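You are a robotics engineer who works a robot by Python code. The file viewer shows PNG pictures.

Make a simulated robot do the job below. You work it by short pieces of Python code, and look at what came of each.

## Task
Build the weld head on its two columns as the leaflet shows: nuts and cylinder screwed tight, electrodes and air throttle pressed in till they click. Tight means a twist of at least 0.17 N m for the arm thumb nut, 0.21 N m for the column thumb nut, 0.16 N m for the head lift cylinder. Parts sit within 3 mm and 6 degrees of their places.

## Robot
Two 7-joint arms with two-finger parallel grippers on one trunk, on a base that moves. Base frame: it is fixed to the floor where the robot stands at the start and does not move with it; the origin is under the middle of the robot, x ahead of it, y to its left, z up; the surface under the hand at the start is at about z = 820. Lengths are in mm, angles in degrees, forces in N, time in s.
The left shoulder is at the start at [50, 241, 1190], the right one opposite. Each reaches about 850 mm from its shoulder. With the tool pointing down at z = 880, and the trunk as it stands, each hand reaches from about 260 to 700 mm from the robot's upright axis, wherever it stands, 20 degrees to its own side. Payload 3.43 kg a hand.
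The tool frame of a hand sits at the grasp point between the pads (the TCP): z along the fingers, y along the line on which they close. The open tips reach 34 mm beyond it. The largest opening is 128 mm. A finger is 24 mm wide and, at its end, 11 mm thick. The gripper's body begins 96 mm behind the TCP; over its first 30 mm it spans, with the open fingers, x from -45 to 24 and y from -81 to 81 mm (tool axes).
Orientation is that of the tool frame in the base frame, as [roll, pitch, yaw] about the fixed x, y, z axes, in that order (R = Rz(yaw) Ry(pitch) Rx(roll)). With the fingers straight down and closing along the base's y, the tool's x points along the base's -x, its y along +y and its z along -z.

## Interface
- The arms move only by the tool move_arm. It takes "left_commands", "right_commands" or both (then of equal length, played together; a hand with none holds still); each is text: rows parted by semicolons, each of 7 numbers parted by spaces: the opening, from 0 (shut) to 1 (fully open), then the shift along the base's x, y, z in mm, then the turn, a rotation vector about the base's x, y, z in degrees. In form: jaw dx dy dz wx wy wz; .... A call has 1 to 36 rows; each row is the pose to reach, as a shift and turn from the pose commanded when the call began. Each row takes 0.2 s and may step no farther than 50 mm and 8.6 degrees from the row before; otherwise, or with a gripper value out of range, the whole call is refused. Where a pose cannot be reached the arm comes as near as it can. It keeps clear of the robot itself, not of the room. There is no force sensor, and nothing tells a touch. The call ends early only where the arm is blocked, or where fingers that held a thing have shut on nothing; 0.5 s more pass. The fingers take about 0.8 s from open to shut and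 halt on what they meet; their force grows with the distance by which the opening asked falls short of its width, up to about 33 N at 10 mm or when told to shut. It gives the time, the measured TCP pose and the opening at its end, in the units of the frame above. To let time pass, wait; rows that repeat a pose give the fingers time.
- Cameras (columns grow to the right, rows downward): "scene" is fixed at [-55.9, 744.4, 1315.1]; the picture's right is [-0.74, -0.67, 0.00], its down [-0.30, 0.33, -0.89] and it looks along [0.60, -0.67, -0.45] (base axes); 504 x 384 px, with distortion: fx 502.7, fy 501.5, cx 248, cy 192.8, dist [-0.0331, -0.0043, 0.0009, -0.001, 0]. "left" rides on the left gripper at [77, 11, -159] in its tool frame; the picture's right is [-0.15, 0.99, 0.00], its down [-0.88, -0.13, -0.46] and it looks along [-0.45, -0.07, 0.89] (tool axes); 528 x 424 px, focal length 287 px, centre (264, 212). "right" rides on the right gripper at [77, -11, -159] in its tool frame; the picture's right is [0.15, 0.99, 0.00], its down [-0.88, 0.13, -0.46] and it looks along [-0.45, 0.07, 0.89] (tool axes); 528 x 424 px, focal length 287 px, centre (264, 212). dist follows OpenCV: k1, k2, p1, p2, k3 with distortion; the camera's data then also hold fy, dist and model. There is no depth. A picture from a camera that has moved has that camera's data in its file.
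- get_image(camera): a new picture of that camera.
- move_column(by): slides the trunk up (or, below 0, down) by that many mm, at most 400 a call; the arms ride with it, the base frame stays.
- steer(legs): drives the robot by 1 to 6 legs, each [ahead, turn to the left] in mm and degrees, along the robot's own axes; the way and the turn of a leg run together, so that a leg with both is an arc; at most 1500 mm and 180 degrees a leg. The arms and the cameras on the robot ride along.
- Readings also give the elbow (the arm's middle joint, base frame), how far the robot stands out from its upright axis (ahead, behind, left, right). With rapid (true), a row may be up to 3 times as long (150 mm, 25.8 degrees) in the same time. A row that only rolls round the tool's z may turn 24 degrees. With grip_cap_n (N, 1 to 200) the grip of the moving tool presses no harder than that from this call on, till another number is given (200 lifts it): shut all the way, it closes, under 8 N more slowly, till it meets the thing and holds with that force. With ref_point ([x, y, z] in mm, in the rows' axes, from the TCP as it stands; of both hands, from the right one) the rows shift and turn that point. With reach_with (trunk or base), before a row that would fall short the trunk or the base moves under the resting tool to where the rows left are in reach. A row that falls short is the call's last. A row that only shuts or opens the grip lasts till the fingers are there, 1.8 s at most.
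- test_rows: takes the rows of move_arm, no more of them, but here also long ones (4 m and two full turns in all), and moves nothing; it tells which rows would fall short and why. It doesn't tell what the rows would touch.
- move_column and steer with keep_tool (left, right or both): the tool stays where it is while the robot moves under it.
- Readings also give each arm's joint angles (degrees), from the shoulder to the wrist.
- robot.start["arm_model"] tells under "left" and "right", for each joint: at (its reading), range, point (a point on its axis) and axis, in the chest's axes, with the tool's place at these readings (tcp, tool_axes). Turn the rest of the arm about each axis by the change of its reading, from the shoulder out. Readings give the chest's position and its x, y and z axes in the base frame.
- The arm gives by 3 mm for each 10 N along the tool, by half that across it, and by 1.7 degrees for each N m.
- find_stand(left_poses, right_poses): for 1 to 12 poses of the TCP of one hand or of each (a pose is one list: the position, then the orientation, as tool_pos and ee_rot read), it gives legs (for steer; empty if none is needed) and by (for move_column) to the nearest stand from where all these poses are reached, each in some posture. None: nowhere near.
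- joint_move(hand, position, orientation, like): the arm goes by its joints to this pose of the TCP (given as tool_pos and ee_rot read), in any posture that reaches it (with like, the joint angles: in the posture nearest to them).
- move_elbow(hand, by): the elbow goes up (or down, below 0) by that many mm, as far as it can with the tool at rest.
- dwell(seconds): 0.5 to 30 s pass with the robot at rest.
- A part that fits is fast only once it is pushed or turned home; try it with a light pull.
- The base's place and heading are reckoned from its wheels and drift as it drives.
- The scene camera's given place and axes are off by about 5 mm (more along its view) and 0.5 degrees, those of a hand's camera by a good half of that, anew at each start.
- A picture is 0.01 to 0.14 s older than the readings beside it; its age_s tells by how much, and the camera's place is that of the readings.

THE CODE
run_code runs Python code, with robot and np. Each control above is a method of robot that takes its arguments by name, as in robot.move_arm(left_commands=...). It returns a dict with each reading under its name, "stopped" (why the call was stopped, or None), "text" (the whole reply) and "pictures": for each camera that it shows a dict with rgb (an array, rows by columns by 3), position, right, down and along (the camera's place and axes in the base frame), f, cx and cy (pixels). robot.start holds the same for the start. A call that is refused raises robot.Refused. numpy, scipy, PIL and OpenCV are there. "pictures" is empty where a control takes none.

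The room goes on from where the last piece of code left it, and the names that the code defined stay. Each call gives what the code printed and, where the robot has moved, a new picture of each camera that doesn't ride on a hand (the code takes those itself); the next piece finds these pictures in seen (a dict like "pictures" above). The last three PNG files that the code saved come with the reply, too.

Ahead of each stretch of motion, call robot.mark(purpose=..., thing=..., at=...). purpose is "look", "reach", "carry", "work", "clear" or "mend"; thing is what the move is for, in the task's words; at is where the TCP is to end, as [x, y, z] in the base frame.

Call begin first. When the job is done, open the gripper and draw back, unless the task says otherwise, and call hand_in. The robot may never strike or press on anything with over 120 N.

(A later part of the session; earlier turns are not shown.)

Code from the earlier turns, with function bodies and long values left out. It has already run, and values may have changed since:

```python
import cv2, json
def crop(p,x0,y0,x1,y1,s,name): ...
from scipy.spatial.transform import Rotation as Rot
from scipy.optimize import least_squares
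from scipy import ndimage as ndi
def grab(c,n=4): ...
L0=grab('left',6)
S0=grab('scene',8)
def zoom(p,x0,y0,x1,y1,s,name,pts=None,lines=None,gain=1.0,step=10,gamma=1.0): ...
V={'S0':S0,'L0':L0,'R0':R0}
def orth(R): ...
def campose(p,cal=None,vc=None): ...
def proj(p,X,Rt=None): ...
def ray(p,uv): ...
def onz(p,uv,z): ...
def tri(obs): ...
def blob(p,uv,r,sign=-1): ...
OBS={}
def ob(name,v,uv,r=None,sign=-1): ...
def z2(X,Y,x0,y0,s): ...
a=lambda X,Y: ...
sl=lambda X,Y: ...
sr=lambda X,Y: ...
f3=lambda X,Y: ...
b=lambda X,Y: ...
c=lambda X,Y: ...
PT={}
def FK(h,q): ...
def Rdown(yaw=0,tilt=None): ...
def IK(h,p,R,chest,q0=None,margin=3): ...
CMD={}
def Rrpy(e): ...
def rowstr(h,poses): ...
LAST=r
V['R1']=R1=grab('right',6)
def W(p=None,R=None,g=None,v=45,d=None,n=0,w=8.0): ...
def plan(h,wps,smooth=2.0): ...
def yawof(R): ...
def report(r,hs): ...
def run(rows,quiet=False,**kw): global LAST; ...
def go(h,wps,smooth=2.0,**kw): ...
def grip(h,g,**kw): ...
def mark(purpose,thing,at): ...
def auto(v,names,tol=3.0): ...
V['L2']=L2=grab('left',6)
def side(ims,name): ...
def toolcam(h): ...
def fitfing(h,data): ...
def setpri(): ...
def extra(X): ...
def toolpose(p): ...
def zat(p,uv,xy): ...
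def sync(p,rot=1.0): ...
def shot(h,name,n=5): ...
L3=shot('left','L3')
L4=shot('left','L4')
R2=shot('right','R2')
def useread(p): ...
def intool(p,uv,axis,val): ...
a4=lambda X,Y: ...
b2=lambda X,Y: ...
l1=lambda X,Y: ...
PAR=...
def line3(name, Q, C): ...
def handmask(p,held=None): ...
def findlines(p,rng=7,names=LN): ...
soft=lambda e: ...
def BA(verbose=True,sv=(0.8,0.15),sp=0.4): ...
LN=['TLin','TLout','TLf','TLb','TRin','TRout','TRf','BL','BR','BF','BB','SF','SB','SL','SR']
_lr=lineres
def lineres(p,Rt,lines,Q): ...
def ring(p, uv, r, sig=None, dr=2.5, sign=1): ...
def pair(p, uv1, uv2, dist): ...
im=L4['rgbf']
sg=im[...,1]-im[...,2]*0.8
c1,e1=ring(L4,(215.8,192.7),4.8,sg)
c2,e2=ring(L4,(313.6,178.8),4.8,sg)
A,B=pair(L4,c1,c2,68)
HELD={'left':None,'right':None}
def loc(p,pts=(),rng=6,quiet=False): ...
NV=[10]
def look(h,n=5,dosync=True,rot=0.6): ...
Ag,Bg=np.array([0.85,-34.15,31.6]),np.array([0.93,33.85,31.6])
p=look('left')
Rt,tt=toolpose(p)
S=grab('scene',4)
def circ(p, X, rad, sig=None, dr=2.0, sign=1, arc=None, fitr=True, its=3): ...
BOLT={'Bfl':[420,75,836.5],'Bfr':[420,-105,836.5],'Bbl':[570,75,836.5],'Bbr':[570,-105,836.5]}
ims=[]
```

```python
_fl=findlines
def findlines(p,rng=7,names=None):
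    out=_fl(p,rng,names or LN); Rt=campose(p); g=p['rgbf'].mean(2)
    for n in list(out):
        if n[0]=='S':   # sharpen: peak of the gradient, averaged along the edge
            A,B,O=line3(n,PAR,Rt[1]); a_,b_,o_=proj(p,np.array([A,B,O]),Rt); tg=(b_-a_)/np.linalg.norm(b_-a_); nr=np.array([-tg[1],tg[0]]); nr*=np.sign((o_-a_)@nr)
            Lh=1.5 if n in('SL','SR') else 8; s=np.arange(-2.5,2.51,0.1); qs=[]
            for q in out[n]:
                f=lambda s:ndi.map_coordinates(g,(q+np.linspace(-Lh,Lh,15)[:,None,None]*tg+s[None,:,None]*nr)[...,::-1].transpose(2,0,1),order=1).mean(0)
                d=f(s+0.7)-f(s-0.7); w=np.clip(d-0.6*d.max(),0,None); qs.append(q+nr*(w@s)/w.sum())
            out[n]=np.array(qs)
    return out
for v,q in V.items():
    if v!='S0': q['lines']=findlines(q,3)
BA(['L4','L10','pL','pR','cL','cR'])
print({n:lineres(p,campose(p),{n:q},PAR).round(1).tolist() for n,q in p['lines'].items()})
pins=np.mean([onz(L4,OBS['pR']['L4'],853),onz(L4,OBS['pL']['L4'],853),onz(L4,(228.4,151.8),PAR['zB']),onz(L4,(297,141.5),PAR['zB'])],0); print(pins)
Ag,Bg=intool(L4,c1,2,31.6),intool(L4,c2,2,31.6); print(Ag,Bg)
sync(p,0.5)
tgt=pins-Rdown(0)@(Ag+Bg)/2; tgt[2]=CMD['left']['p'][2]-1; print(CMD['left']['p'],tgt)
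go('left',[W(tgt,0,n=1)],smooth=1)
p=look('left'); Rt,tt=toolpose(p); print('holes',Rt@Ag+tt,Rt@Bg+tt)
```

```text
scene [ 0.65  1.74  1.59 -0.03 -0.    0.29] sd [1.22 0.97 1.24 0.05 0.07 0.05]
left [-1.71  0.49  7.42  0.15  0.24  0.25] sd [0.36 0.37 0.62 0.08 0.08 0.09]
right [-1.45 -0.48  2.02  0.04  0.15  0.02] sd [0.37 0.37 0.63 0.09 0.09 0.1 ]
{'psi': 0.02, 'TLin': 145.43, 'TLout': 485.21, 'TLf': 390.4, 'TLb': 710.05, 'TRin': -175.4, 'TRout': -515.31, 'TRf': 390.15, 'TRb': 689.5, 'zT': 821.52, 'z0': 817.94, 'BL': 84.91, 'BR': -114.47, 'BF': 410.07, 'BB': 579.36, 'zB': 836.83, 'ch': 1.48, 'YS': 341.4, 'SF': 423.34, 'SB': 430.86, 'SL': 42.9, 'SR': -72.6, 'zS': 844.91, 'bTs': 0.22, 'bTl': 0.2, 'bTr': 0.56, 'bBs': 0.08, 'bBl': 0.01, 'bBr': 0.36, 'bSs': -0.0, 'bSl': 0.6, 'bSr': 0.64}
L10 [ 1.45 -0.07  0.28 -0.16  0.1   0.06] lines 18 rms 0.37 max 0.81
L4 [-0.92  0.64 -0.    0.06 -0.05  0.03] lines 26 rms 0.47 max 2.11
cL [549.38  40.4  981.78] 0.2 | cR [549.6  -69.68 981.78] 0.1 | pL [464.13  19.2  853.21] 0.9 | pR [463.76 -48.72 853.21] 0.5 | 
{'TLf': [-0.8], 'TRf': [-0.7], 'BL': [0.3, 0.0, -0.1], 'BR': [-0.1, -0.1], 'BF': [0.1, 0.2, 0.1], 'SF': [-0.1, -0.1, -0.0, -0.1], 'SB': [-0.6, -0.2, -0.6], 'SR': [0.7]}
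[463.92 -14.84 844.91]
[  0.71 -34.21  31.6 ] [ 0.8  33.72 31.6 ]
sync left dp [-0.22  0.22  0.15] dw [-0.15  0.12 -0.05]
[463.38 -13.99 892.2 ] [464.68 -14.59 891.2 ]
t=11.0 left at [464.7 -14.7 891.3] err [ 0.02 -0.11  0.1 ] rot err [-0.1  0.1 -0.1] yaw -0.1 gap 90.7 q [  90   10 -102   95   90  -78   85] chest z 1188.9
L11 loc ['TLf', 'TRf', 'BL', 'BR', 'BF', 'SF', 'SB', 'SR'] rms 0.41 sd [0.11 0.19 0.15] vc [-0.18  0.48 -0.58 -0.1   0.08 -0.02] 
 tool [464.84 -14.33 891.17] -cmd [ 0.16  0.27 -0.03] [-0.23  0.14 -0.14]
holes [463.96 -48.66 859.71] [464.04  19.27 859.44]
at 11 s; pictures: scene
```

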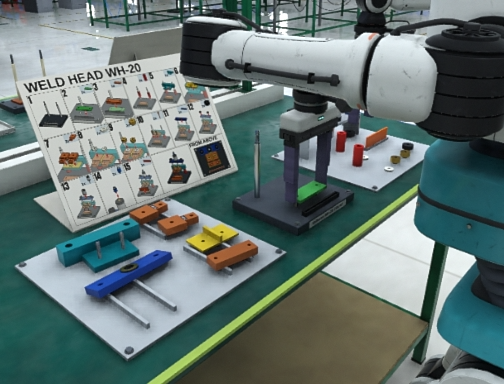

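```python
go('left',[W([464.9,-14.5,873.2],v=8)])
p=look('left',rot=0); Rt,tt=toolpose(p); print('holes',Rt@Ag+tt,Rt@Bg+tt)
def show(p,box=(110,80,420,300),s=3,sbox=(270,160,350,230),ss=9,name='a.png',pts=None,gamma=0.8,lines=None):
    global S
    S=grab('scene',4)
    side([zoom(p,*box,s,None,step=20,gamma=gamma,pts=None if pts is None else [proj(p,X) for X in pts],lines=None if lines is None else [proj(p,l) for l in lines]),zoom(S,*sbox,ss,None,gamma=gamma,pts=None if pts is None else [proj(S,X) for X in pts])],name)
show(p)
```

```text
t=12.2 left at [464.5 -14.7 874. ] err [-0.4 -0.2  0.8] rot err [0.14 0.02 0.08] yaw -0.0 gap 90.7 q [  89    9 -104   94   88  -76   85] chest z 1189.4
L12 loc ['BL', 'BR', 'BF', 'SF', 'SB', 'SL', 'SR'] rms 0.52 sd [0.07 0.16 0.13] vc [ 0.79 -0.61  0.52  0.02 -0.08 -0.04] 
 tool [465.31 -14.87 874.33] -cmd [ 0.41 -0.37  1.13] [ 0.19 -0.03  0.01]
holes [464.53 -49.05 842.71] [464.52  18.88 842.76]
at 12 s; pictures: scene, a.png
```

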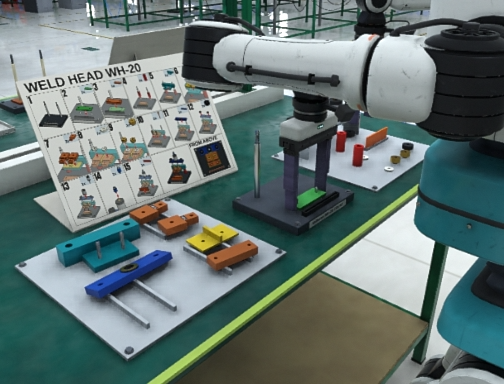

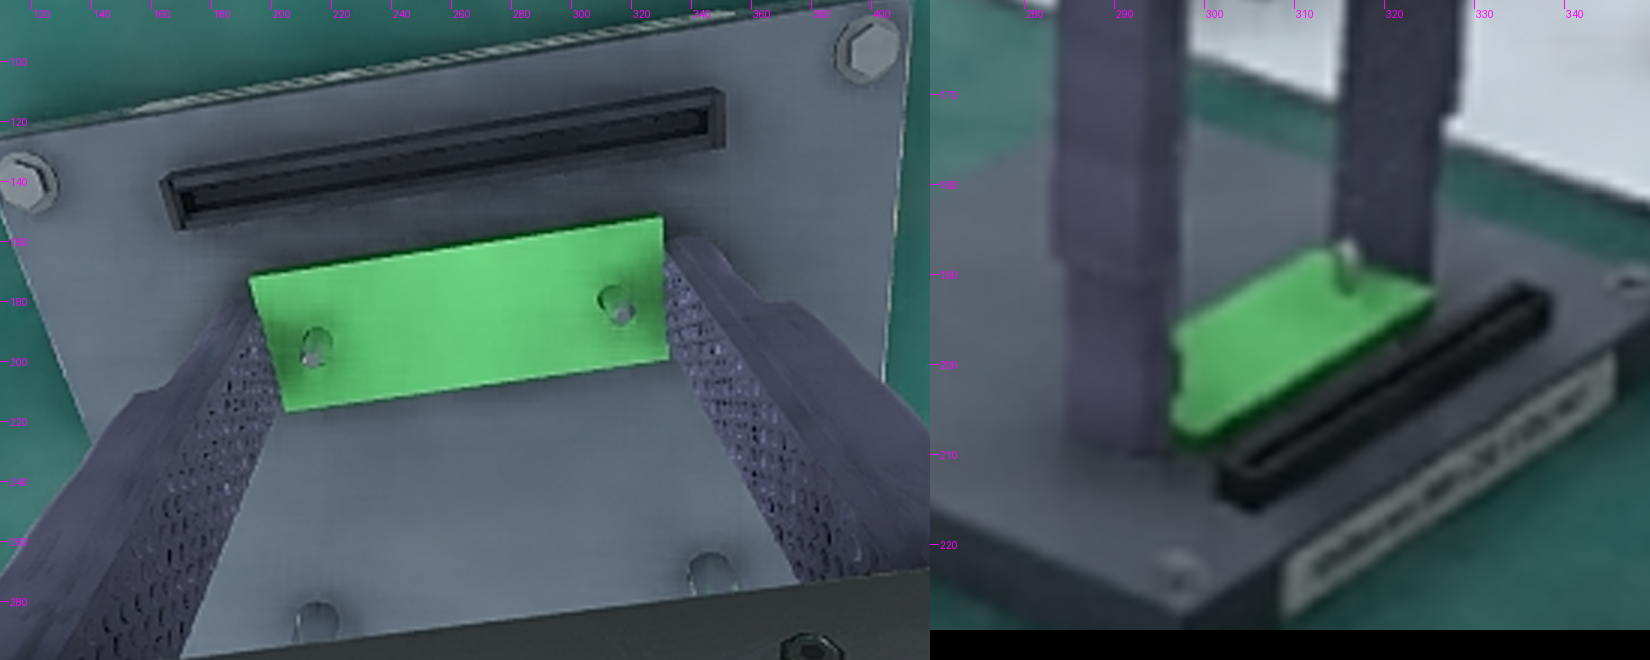

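```python
L12=p
mark('clear','green plate',[465,-15,900])
grip('left',104,quiet=True); HELD['left']=None
g=(PT['o1']+PT['o2'])/2; g[2]=871.5; d=PT['o2']-PT['o1']; yw=np.degrees(np.arctan2(-d[0],d[1])); print(g,yw)
mark('reach','copper bar',g)
go('left',[W(d=[0,0,40],v=30),W([455,60,925],-4),W(g+[0,0,45],yw),W(g+[0,0,12],v=25),W(g,v=12)])
grip('left',72)
p=look('left',rot=0)
show(p,sbox=(180,210,280,290),ss=8,pts=[PT['o1'],PT['o2']])
```

```text
[436.61 233.53 871.5 ] -12.256423549367982
t=15.7 left at [435.5 232.8 870.8] err [-1.11 -0.73 -0.7 ] rot err [ 0.59 -0.13  0.06] yaw -12.2 gap 103.6 q [  92   56 -109  121   81  -75   54] chest z 1189.7
t=16.5 left at [436.1 232.4 871.2] err [-0.51 -1.13 -0.3 ] rot err [ 0.59 -0.13  0.06] yaw -12.2 gap 85.7 q [  92   56 -109  121   82  -75   54] chest z 1189.7
L13 loc ['TLin', 'TLf', 'BL', 'BF', 'SF', 'SB', 'SL'] rms 0.19 sd [0.12 0.25 0.49] vc [ 0.05 -0.15  0.57 -0.04  0.02  0.05] 
 tool [435.88 233.73 872.8 ] -cmd [-0.73  0.21  1.3 ] [ 0.47 -0.11  0.15]
at 17 s; pictures: scene, a.png
```

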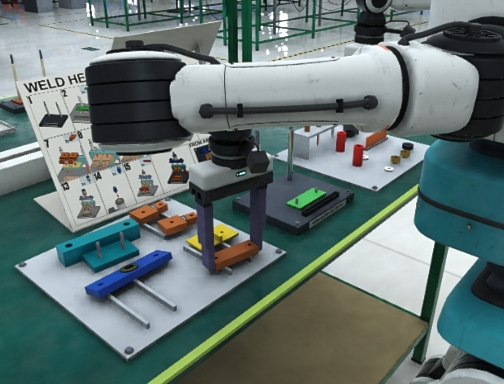

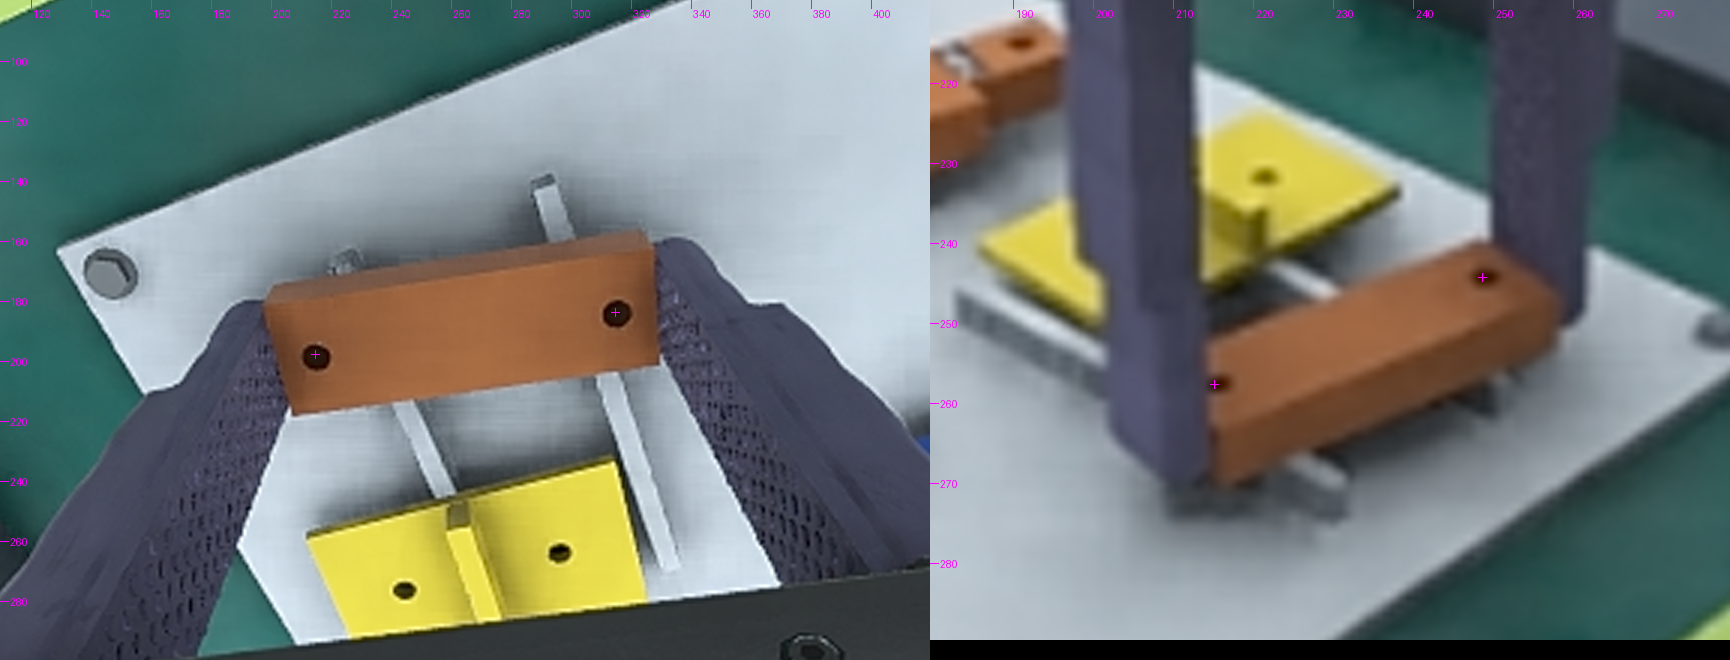

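```python
L13=p
def turncmd(h,w): CMD[h]['R']=Rot.from_rotvec(np.radians(w)).as_matrix()@CMD[h]['R']
turncmd('left',[0.3,0,0])
auto('L13',['y1','y2'])
c1,c2=[blob(p,proj(p,PT[n]),8) for n in('o1','o2')]; Ao,Bo=pair(p,c1,c2,68); print(Ao,Bo)
Ao,Bo=[intool(p,q,2,(Ao[2]+26.0)/2) for q in(c1,c2)]
HELD['left']=[((-16,16),(-43,43),(24,39))]
pins=np.array([464.2,-14.95,853.2]); tgt=pins-Rdown(0)@(Ao+Bo)/2+[0,0,12+5]; print(tgt)
mark('carry','copper bar',[tgt[0],tgt[1],879])
go('left',[W(d=[0,0,35],v=25),W([452,130,925],-6),W(tgt+[0,0,28],0),W(tgt,v=15)])
p=look('left',rot=0.2); Rt,tt=toolpose(p); print('holes',Rt@Ao+tt,Rt@Bo+tt, blob(p,c1,8)-c1,blob(p,c2,8)-c2)
show(p)
```

```text
L13 {'y1': [0.6, 0.4], 'y2': [0.8, 0.4]}
[ -0.47 -34.33  24.21] [-0.09 33.67 24.21]
[463.54 -14.58 895.3 ]
t=19.1 left at [463.7 -15.7 893.5] err [ 0.16 -1.12 -1.8 ] rot err [ 0.1 -0.2 -0.2] yaw -0.2 gap 85.7 q [  92   10 -103   96   90  -78   85] chest z 1189.5
L14 loc ['TLf', 'TRf', 'BL', 'BR', 'BF', 'SF', 'SB', 'SL', 'SR'] rms 0.53 sd [0.11 0.19 0.15] vc [ 0.42 -0.47 -0.65  0.01  0.12  0.02] 
 tool [464.35 -15.8  893.76] -cmd [ 0.81 -1.22 -1.54] [ 0.16 -0.2  -0.23]
holes [465.15 -50.28 868.56] [465.04  18.07 868.76] [-0.11  0.11] [0.13 0.06]
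at 19 s; pictures: scene, a.png
```

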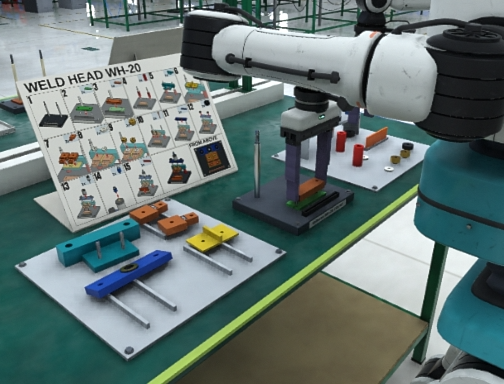

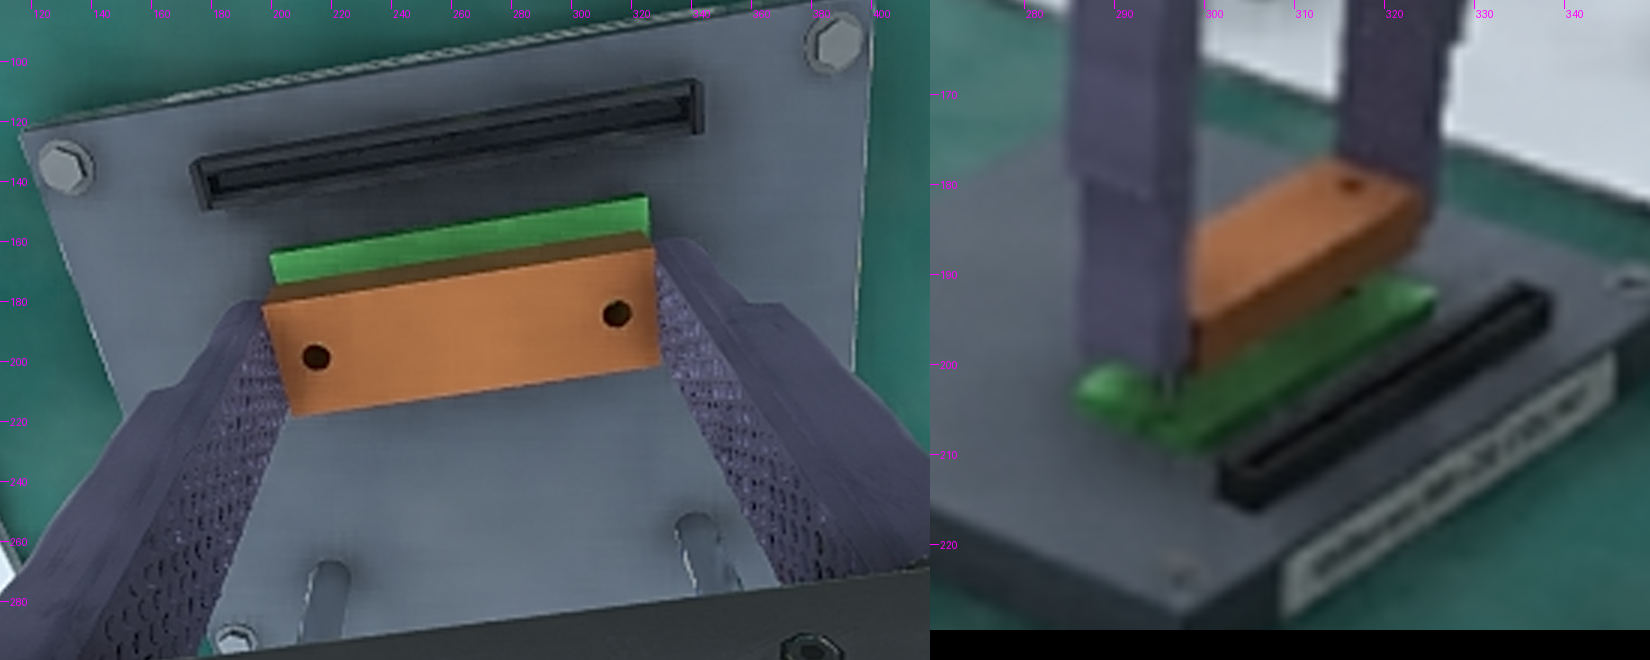

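```python
c0=CMD['left']['p']
go('left',[W(d=[-0.9,1.15,-1.5],n=1),W([c0[0]-0.9,c0[1]+1.15,878.3],v=7)],smooth=1.5)
p=look('left',rot=0); Rt,tt=toolpose(p); print('holes',Rt@Ao+tt,Rt@Bo+tt)
show(p)
```

```text
t=20.3 left at [463.4 -16.  882.9] err [-0.05 -1.35  4.6 ] rot err [0.47 0.14 0.45] yaw 0.4 gap 85.7 q [  90    9 -104   95   90  -77   86] chest z 1188.9
L15 loc ['TLf', 'BL', 'BR', 'BF', 'SF', 'SB'] rms 0.23 sd [0.09 0.19 0.14] vc [1.15 0.31 0.99 0.04 0.03 0.13] 
 tool [463.74 -15.09 882.38] -cmd [ 0.29 -0.44  4.08] [0.46 0.02 0.38]
holes [464.8  -49.41 856.98] [464.02  18.92 857.57]
at 20 s; pictures: scene, a.png
```

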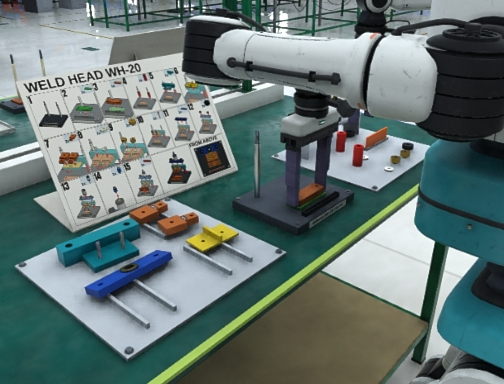

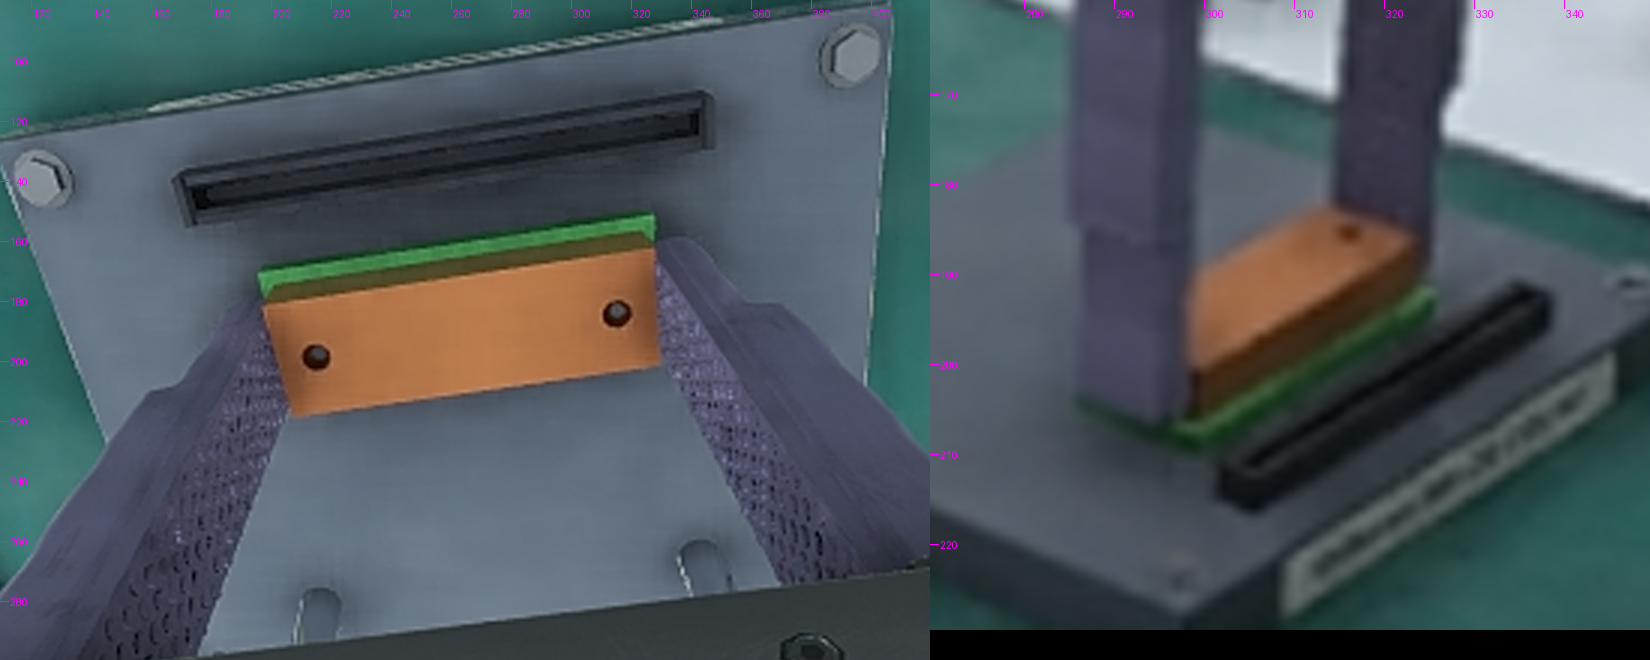

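```python
L15=p
def boxl(c,yaw,sx,sy,z0,z1):
    Rz=Rot.from_euler('z',yaw,degrees=True).as_matrix()
    sx=(-sx/2,sx/2) if np.isscalar(sx) else sx; sy=(-sy/2,sy/2) if np.isscalar(sy) else sy
    P_=np.array([[sx[0],sy[0],0],[sx[1],sy[0],0],[sx[1],sy[1],0],[sx[0],sy[1],0],[sx[0],sy[0],0]])@Rz.T+[c[0],c[1],0]
    return [P_+[0,0,z0],P_+[0,0,z1]]+[np.array([q+[0,0,z0],q+[0,0,z1]]) for q in P_[:4]]
PL=lambda p,ls:[proj(p,l) for l in ls]
ls0=boxl((PT['o1']+PT['o2'])/2,-12.26,30,85,832.4,846.4)
ls1=boxl(pins,0,30,85,843.3,857.3)+boxl(pins,0,34,90,836.7,842.7)
side([zoom(S0,202,235,262,275,10,None,lines=PL(S0,ls0)),zoom(S,282,176,330,214,12,None,lines=PL(S,ls1),gamma=0.7),zoom(p,295,140,335,180,12,None,lines=PL(p,ls1),gamma=0.7)],'a.png')
```

```text
at 20 s; pictures: a.png
```

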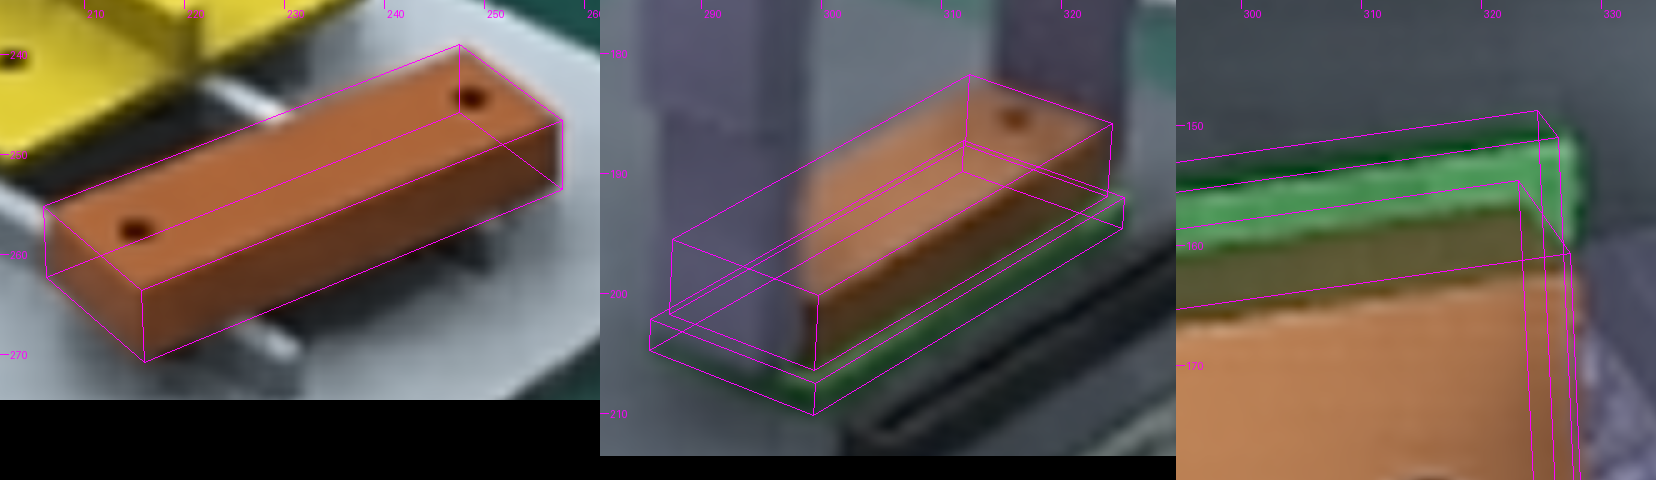

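```python
CMD['left']['p'][2]-=3.5
print('cyl top',zat(S0,sr(737,76),[629,-385]),[onz(S0,sr(737,76),z) for z in (960,970,980)],'rack',tri({'S0':sr(553,365),'R2':b2(902,619)}))
sync(R2,0.7)
s1=PT['s1'].copy(); print(s1,circ(R2,s1,6.3,sig=R2['rgbf'][...,0]),circ(R2,s1,12,sig=R2['rgbf'][...,1],arc=(-80,80)))
mark('clear','copper bar',[464,-15,920])
grip('left',100,quiet=True); HELD['left']=None
tc_=(PT['t1']+PT['t2'])/2
mark('reach','red sleeve',[s1[0],s1[1],886])
rl=plan('left',[W(d=[0,0,45],v=30),W([470,130,960],-20,g=70),W([tc_[0]-30,tc_[1]-40,975],-85,g=56),W([tc_[0],tc_[1],945],-97.2,v=25)])
rr=plan('right',[W([s1[0],s1[1],905],0,g=44,v=25),W([s1[0],s1[1],886],v=12)])
run({'left':rl,'right':rr})
grip('right',10)
pl=look('left',rot=0.3); p=look('right',rot=0.3)
zoom(pl,0,0,528,310,3,'b.png',pts=[proj(pl,PT[n]) for n in PT],step=20)
show(p,sbox=(320,100,420,190),ss=7,pts=[s1])
```

```text
cyl top [ 638.67 -379.01  945.46] [array([ 611.19, -334.59,  960.  ]), array([ 592.28, -304.04,  970.  ]), array([ 573.37, -273.48,  980.  ])] rack [ 604.47 -216.51  883.3 ]
sync right dp [ 0.4  -1.39 -0.1 ] dw [ 0.32 -0.2  -0.15]
[ 495.91 -271.25  872.21] (array([ 495.98, -271.24,  872.21]), np.float64(5.7658807265145064), np.float64(0.05073582273316868)) (array([ 495.73, -271.26,  872.21]), np.float64(11.51365582333477), np.float64(0.051179642999050874))
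t=25.2 left at [643.2 354.8 942.2] err [-0.65 -1.99 -2.8 ] rot err [-0.01 -0.1  -0.1 ] yaw -97.3 gap 55.3 q [ 93  42 -98  62  95 -86 -78] chest z 1190.6
t=25.2 right at [ 495.1 -270.   886.4] err [-0.81  1.25  0.4 ] rot err [-0.  -0.   0.2] yaw 0.2 gap 43.4 q [  88   57 -100  108   85  -79   52] chest z 1190.6
t=26.0 right at [ 495.2 -270.1  886.3] err [-0.71  1.15  0.3 ] rot err [-0.  -0.   0.2] yaw 0.2 gap 10.4 q [  88   57 -100  108   85  -79   52] chest z 1190.6
L16 loc ['TLout', 'TLf', 'TLb'] rms 0.04 sd [0.29 0.27 0.36] vc [ 1.79  1.36  0.11  0.05 -0.12 -0.04] 
 tool [644.98 356.24 942.53] -cmd [ 1.13 -0.55 -2.47] [-0.03 -0.12  0.03]
R17 loc ['TRin', 'TRf', 'BR', 'BB'] rms 0.06 sd [0.16 0.16 0.41] vc [-0.73 -1.71 -0.55 -0.03  0.08  0.03] 
 tool [ 495.14 -271.59  884.85] -cmd [-0.77 -0.34 -1.15] [ 0.04 -0.14  0.11]
at 26 s; pictures: scene, b.png, a.png
```

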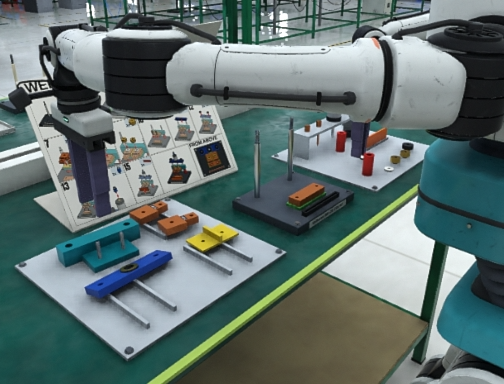

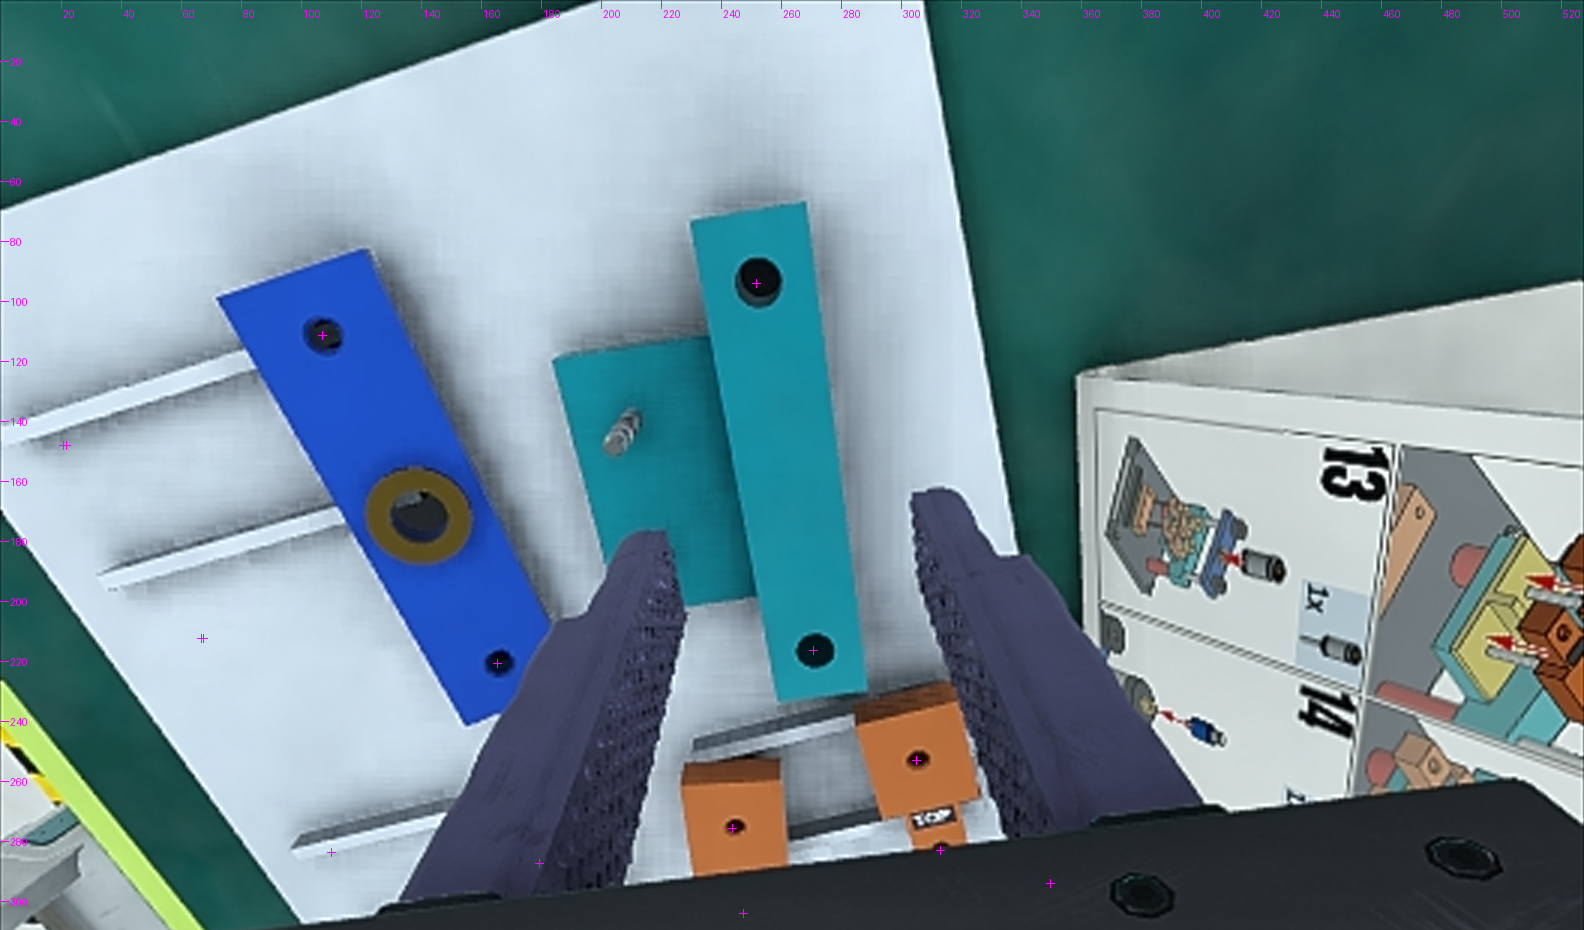

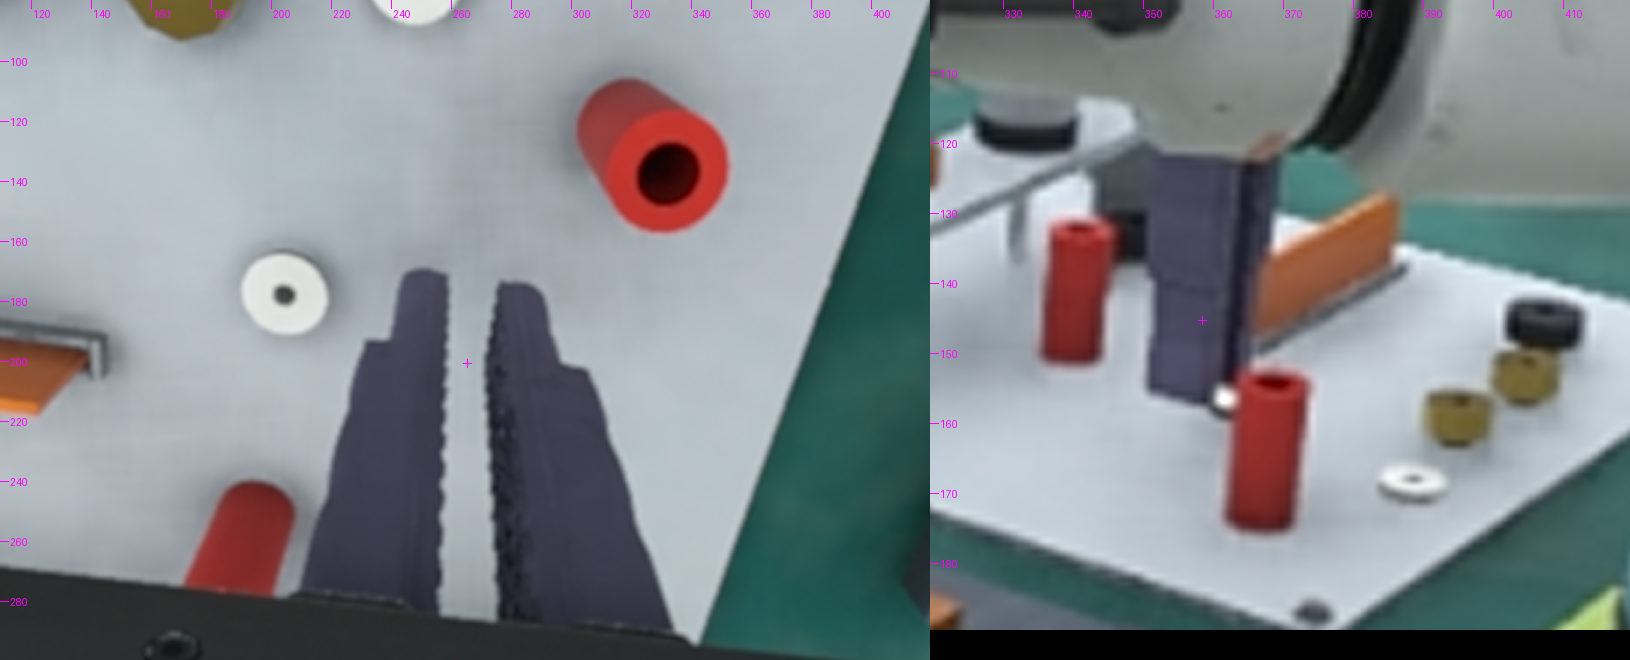

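```python
R17=p; L16=pl
uv=z2(668,173,110,80,3); X=onz(R17,uv,872.2)
print(circ(R17,X,5.9,sig=R17['rgbf'][...,0]),circ(R17,X,11.5,sig=R17['rgbf'][...,1],arc=(-30,130)))
dif=np.abs(S['rgbf']-S0['rgbf'])
side([zoom(S,260,85,450,245,4,None,step=20),zoom(dif,260,85,450,245,4,None,gain=3,step=20)],'b.png')
side([zoom(R17,240,162,295,210,9,None,step=5),zoom(R2,210,158,236,206,9,None,step=5),zoom(R2,298,172,324,220,9,None,step=5),zoom(L16,210,170,236,218,9,None,step=5),zoom(L16,294,156,320,204,9,None,step=5)],'a.png')
```

```text
(array([ 450.01, -238.64,  872.2 ]), np.float64(6.083262112965549), np.float64(0.03550480353291385)) (array([ 449.92, -238.71,  872.2 ]), np.float64(11.632729297462431), np.float64(0.05569772928002776))
at 26 s; pictures: b.png, a.png
```

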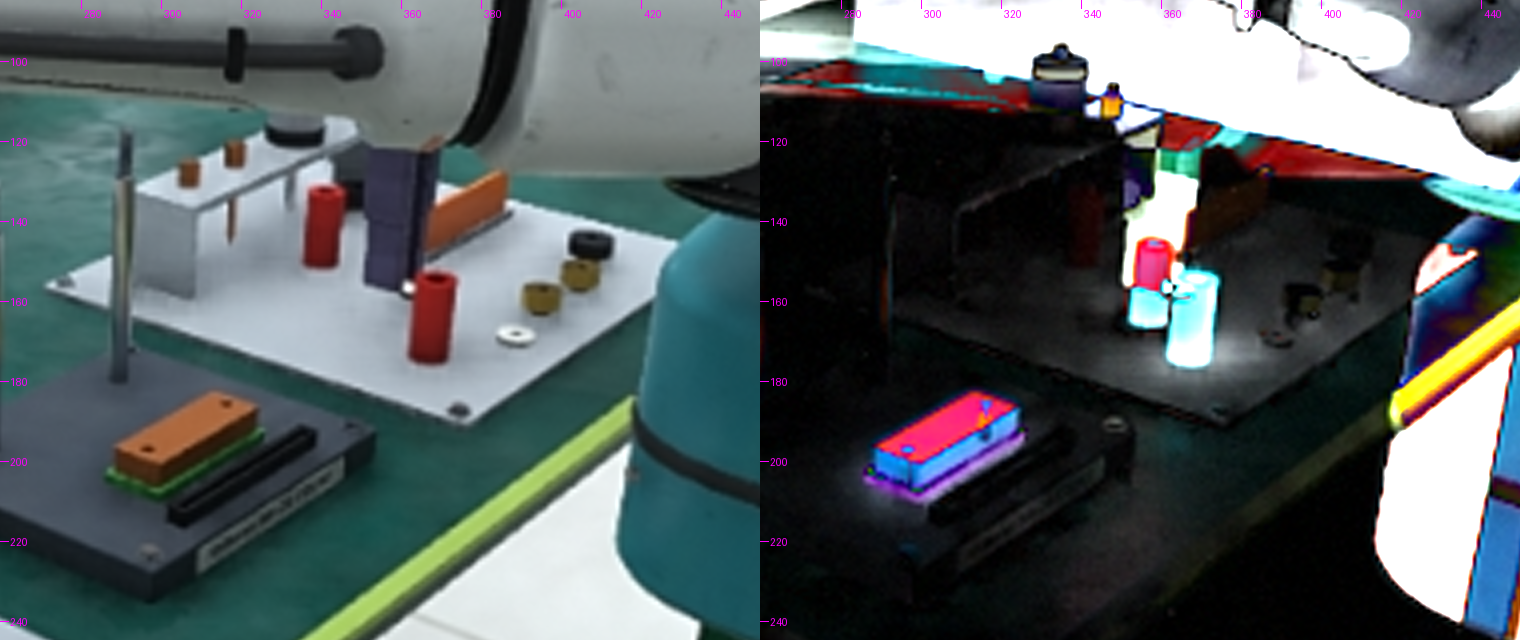

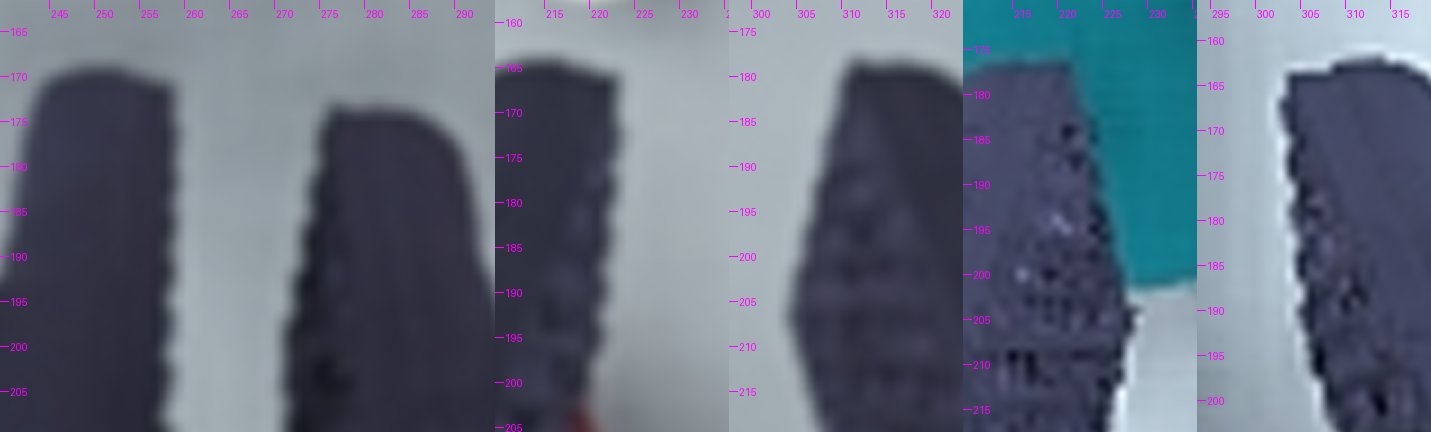

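```python
nan=(np.nan,np.nan)
FD={'left':[(L2,118.1,[(177.6,182.4),(186.4,211.3),(349.6,157.6),(350.0,189.3)]),(L0,128,[(170.6,183.5),(179.4,212.5),(356.8,156.2),(357.0,188.3)]),(L16,55.8,[(221.4,176.0),(228.6,205),(303.1,163.5),nan])],
    'right':[(R1,128,[(174.25,158.9),(173.8,190.2),(357.3,184.2),(347.6,212.6)]),(R2,60.1,[(223.3,165.5),nan,(310.5,178.0),(303.8,206.5)]),(R17,10.1,[(258.9,171.0),nan,(275.7,173.0),nan])]}
def fitfing(h,data):
    R,t=toolcam(h)
    def f(x):
        res=[]
        for p,gap,uv in data:
            g=gap/2+x[4]; w=x[3]
            res.append(np.nan_to_num((proj(p,np.array([[w,-g,34],[-w,-g,34],[w,g,34],[-w,g,34]]),(R,x[:3]))-np.array(uv)).ravel()))
        return np.concatenate(res)
    s=least_squares(f,[*t,12,0]); print(h,'cam in tool',s.x,'BA says',t,'max res',np.abs(s.fun).max()); return s.x
setpri()
auto('L16',['t1','b1','a1','a2'])
OBS['t2']['L16']=proj(L16,circ(L16,PT['t2'],6,sig=L16['rgbf'][...,1])[0]); OBS['b2']['L16']=proj(L16,circ(L16,PT['b2'],4.5,sig=L16['rgbf'][...,2]-L16['rgbf'][...,0])[0])
ob('w2','R17',z2(285,294,110,80,3),7); PT.pop('w2',None)
BA(['L16','R17','t1','t2','cL','cR','pL','pR','w2','s2'])
sync(L16,0); sync(R17,0)
X=onz(R17,uv,PT['s2'][2]); s1=circ(R17,X,6,sig=R17['rgbf'][...,0])[0]; print(s1)
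mark('mend','red sleeve',s1+[0,0,14])
go('right',[W(d=[0,0,32],g=36,v=25),W(s1+[0,0,48],0,g=46,v=30)],smooth=1.5)
p=look('right',rot=0.2); print(circ(p,s1,6,sig=p['rgbf'][...,0]))
show(p,sbox=(320,100,420,190),ss=5,s=2,pts=[s1])
```

```text
left cam in tool [  74.03    9.37 -153.02   11.48    0.12] BA says [  73.77    9.15 -152.21] max res 0.6932045588038136
right cam in tool [  77.21  -13.02 -158.39   11.59    0.92] BA says [  76.6   -12.76 -156.58] max res 0.5577996157088307
{'left': array([-1.53,  0.61,  6.58]), 'right': array([-1.61, -0.23,  0.12])}
L16 {'t1': [0.5, -0.2], 'b1': [0.4, -0.5], 'a1': [0.7, -0.8], 'a2': [0.3, -0.5]}
scene [ 0.65  0.77  1.35 -0.02  0.03  0.29] sd [1.03 0.9  1.05 0.04 0.06 0.04]
left [-1.73  0.68  5.92  0.18  0.25  0.27] sd [0.32 0.33 0.56 0.07 0.06 0.07]
right [-1.45 -0.39  0.28  0.08  0.17  0.02] sd [0.35 0.35 0.59 0.08 0.08 0.09]
{'psi': 0.02, 'TLin': 145.81, 'TLout': 484.91, 'TLf': 389.89, 'TLb': 708.7, 'TRin': -175.25, 'TRout': -514.39, 'TRf': 389.55, 'TRb': 689.5, 'zT': 823.25, 'z0': 819.6, 'BL': 85.25, 'BR': -114.34, 'BF': 409.07, 'BB': 578.74, 'zB': 838.82, 'ch': 2.06, 'YS': 341.4, 'SF': 422.34, 'SB': 429.79, 'SL': 43.96, 'SR': -72.93, 'zS': 846.72, 'bTs': 0.29, 'bTl': 0.33, 'bTr': 0.68, 'bBs': 0.02, 'bBl': -0.07, 'bBr': 0.28, 'bSs': -0.0, 'bSl': 0.48, 'bSr': 0.57}
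L16 [ 0.01  0.74  0.57 -0.03 -0.25 -0.04] lines 12 rms 0.06 max 0.11
R17 [-0.61 -1.24 -0.79 -0.01  0.05  0.02] lines 14 rms 0.05 max 0.11
t1 [635.95 302.19 854.06] 0.2 | t2 [649.71 411.21 854.08] 0.1 | cL [548.58  40.61 983.23] 0.2 | cR [548.81 -69.42 983.23] 0.1 | pL [463.29  19.55 854.9 ] 0.9 | pR [462.91 -48.32 854.9 ] 0.5 | s2 [ 576.97 -323.45  873.76] 0.1 | w2 [ 503.35 -317.91  828.33] 0.1 | 
sync left dp [-1.79 -0.61  0.45] dw [-0.11 -0.22  0.02]
sync right dp [ 0.12  0.47 -0.24] dw [ 0.05 -0.12  0.07]
[ 449.26 -238.31  873.76]
t=27.5 right at [ 449.1 -237.7  922.7] err [-0.16  0.61  0.94] rot err [ 0.  -0.2  0.2] yaw 0.2 gap 44.2 q [ 91  58 -97 120  87 -84  63] chest z 1190.6
R18 loc ['TRin', 'TRf', 'BR', 'BF', 'SF', 'SB', 'SR'] rms 0.18 sd [0.18 0.23 0.49] vc [ 0.12 -0.45 -0.26 -0.01 -0.09 -0.08] 
 tool [ 449.21 -238.24  922.46] -cmd [-0.05  0.06  0.7 ] [-0.1  -0.27  0.03]
(array([ 449.67, -238.37,  873.76]), np.float64(5.963005120373021), np.float64(0.043514757546865804))
at 27 s; pictures: scene, a.png
```

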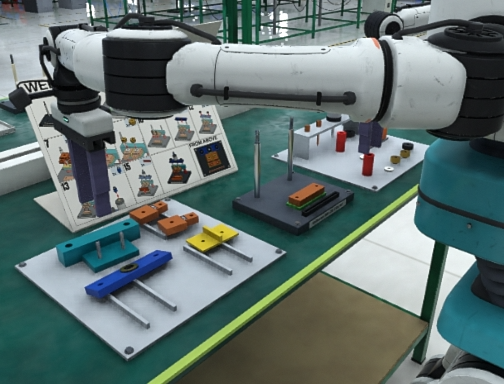

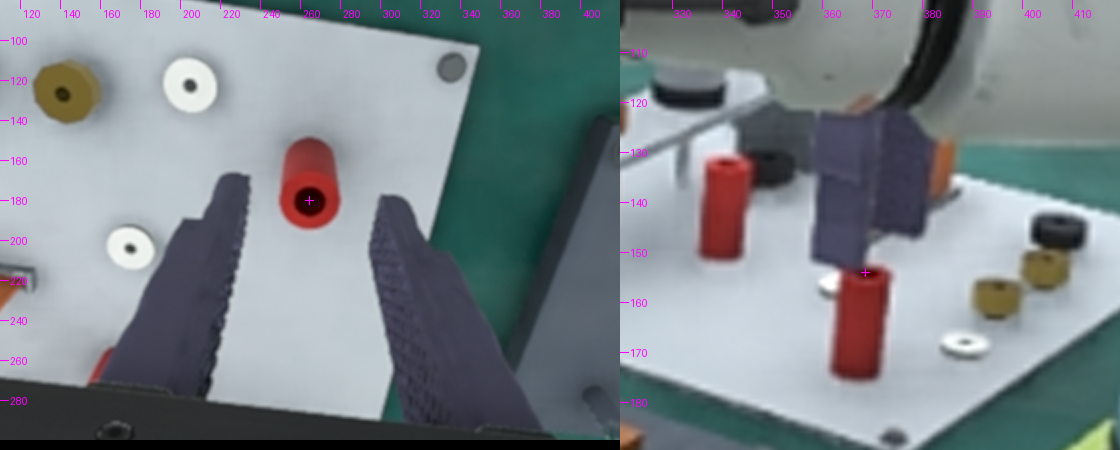

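```python
auto(p['name'],['w1','n1','w2','n2'])
mark('reach','red sleeve',[449.5,-238.3,888])
go('right',[W([449.5,-238.3,888],0,g=38,v=20)])
grip('right',8)
assert 19<LAST['right_finger_gap']<26
p=look('right',rot=0.2)
def tcirc(p,X,rad,sig,**kw):
    # circle fit in the tool frame (tool taken as upright)
    Rt,tt=toolpose(p); Y,r_,e=circ(p,Rt@np.array(X,float)+tt,rad,sig=sig,**kw); return intool(p,proj(p,Y),2,X[2]),r_,e
zt=toolpose(p)[1][2]-s1[2]
Hs=tcirc(p,[0,0,zt],6,p['rgbf'][...,0]); print(Hs); Hs=Hs[0]
HELD['right']=[((-12,12),(-12,12),(zt,zt+50))]
mark('carry','red sleeve',[548.6,40.6,903])
go('right',[W(d=[0,0,45],v=30),W([490,-170,1065]),W([530,-40,1078]),W([548.6,10,1072],0,v=30)])
p=look('right',rot=0.2); R20=p
print(tcirc(p,Hs,6,p['rgbf'][...,0]))
ims=[zoom(p,60,40,460,290,2,None,step=20,pts=[proj(p,PT[n]) for n in('cL','cR')])]
for n in('cR','cL'):
    u,v=proj(p,PT[n]); print(n,u,v); ims.append(zoom(p,u-16,v-26,u+16,v+14,12,None,pts=[(u,v)],step=5,gamma=0.8))
side(ims,'a.png')
```

```text
R18 {'w1': [-0.3, 0.3], 'n1': [-0.8, 0.1], 'w2': [-0.5, 0.4], 'n2': [-0.6, 0.1]}
t=28.6 right at [ 449.4 -236.   887. ] err [-0.1  2.3 -1. ] rot err [-0.   0.1 -0. ] yaw -0.0 gap 38.8 q [  88   57 -100  119   83  -80   63] chest z 1190.6
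t=29.4 right at [ 449.4 -236.   886.8] err [-0.1  2.3 -1.2] rot err [-0.   0.1 -0. ] yaw -0.0 gap 21.9 q [  87   57 -100  119   83  -80   63] chest z 1190.6
R19 loc ['TRin', 'TRf', 'BR', 'BF', 'SF', 'SB', 'SR'] rms 0.17 sd [0.12 0.18 0.45] vc [-1.14  0.63 -0.8  -0.03 -0.06 -0.14] 
 tool [ 449.52 -236.52  888.22] -cmd [0.02 1.78 0.22] [-0.15 -0.09 -0.  ]
(array([-0.42,  0.37, 14.46]), np.float64(6.143644345678203), np.float64(0.047133132906742224))
t=32.3 right at [ 549.     7.3 1072.4] err [ 0.4 -2.7  0.4] rot err [0.1 0.  0.1] yaw 0.1 gap 21.9 q [105   7 -90  72 104 -97  66] chest z 1189.8
R20 loc ['TLin', 'TLf', 'TLb', 'TRin', 'BL', 'BR', 'BF', 'BB', 'SF', 'SB', 'SL', 'SR'] rms 0.49 sd [0.36 0.25 0.16] vc [-0.4   0.94  0.79 -0.1  -0.05 -0.08] 
 tool [ 547.95    7.77 1072.32] -cmd [-0.65 -2.23  0.32] [-0.09 -0.07  0.01]
(array([-0.45,  0.4 , 14.46]), np.float64(6.161013892315083), np.float64(0.0643489830432199))
cR 177.00823917357758 152.35625639284737
cL 300.4831935005923 169.75876398960776
at 32 s; pictures: scene, a.png
```

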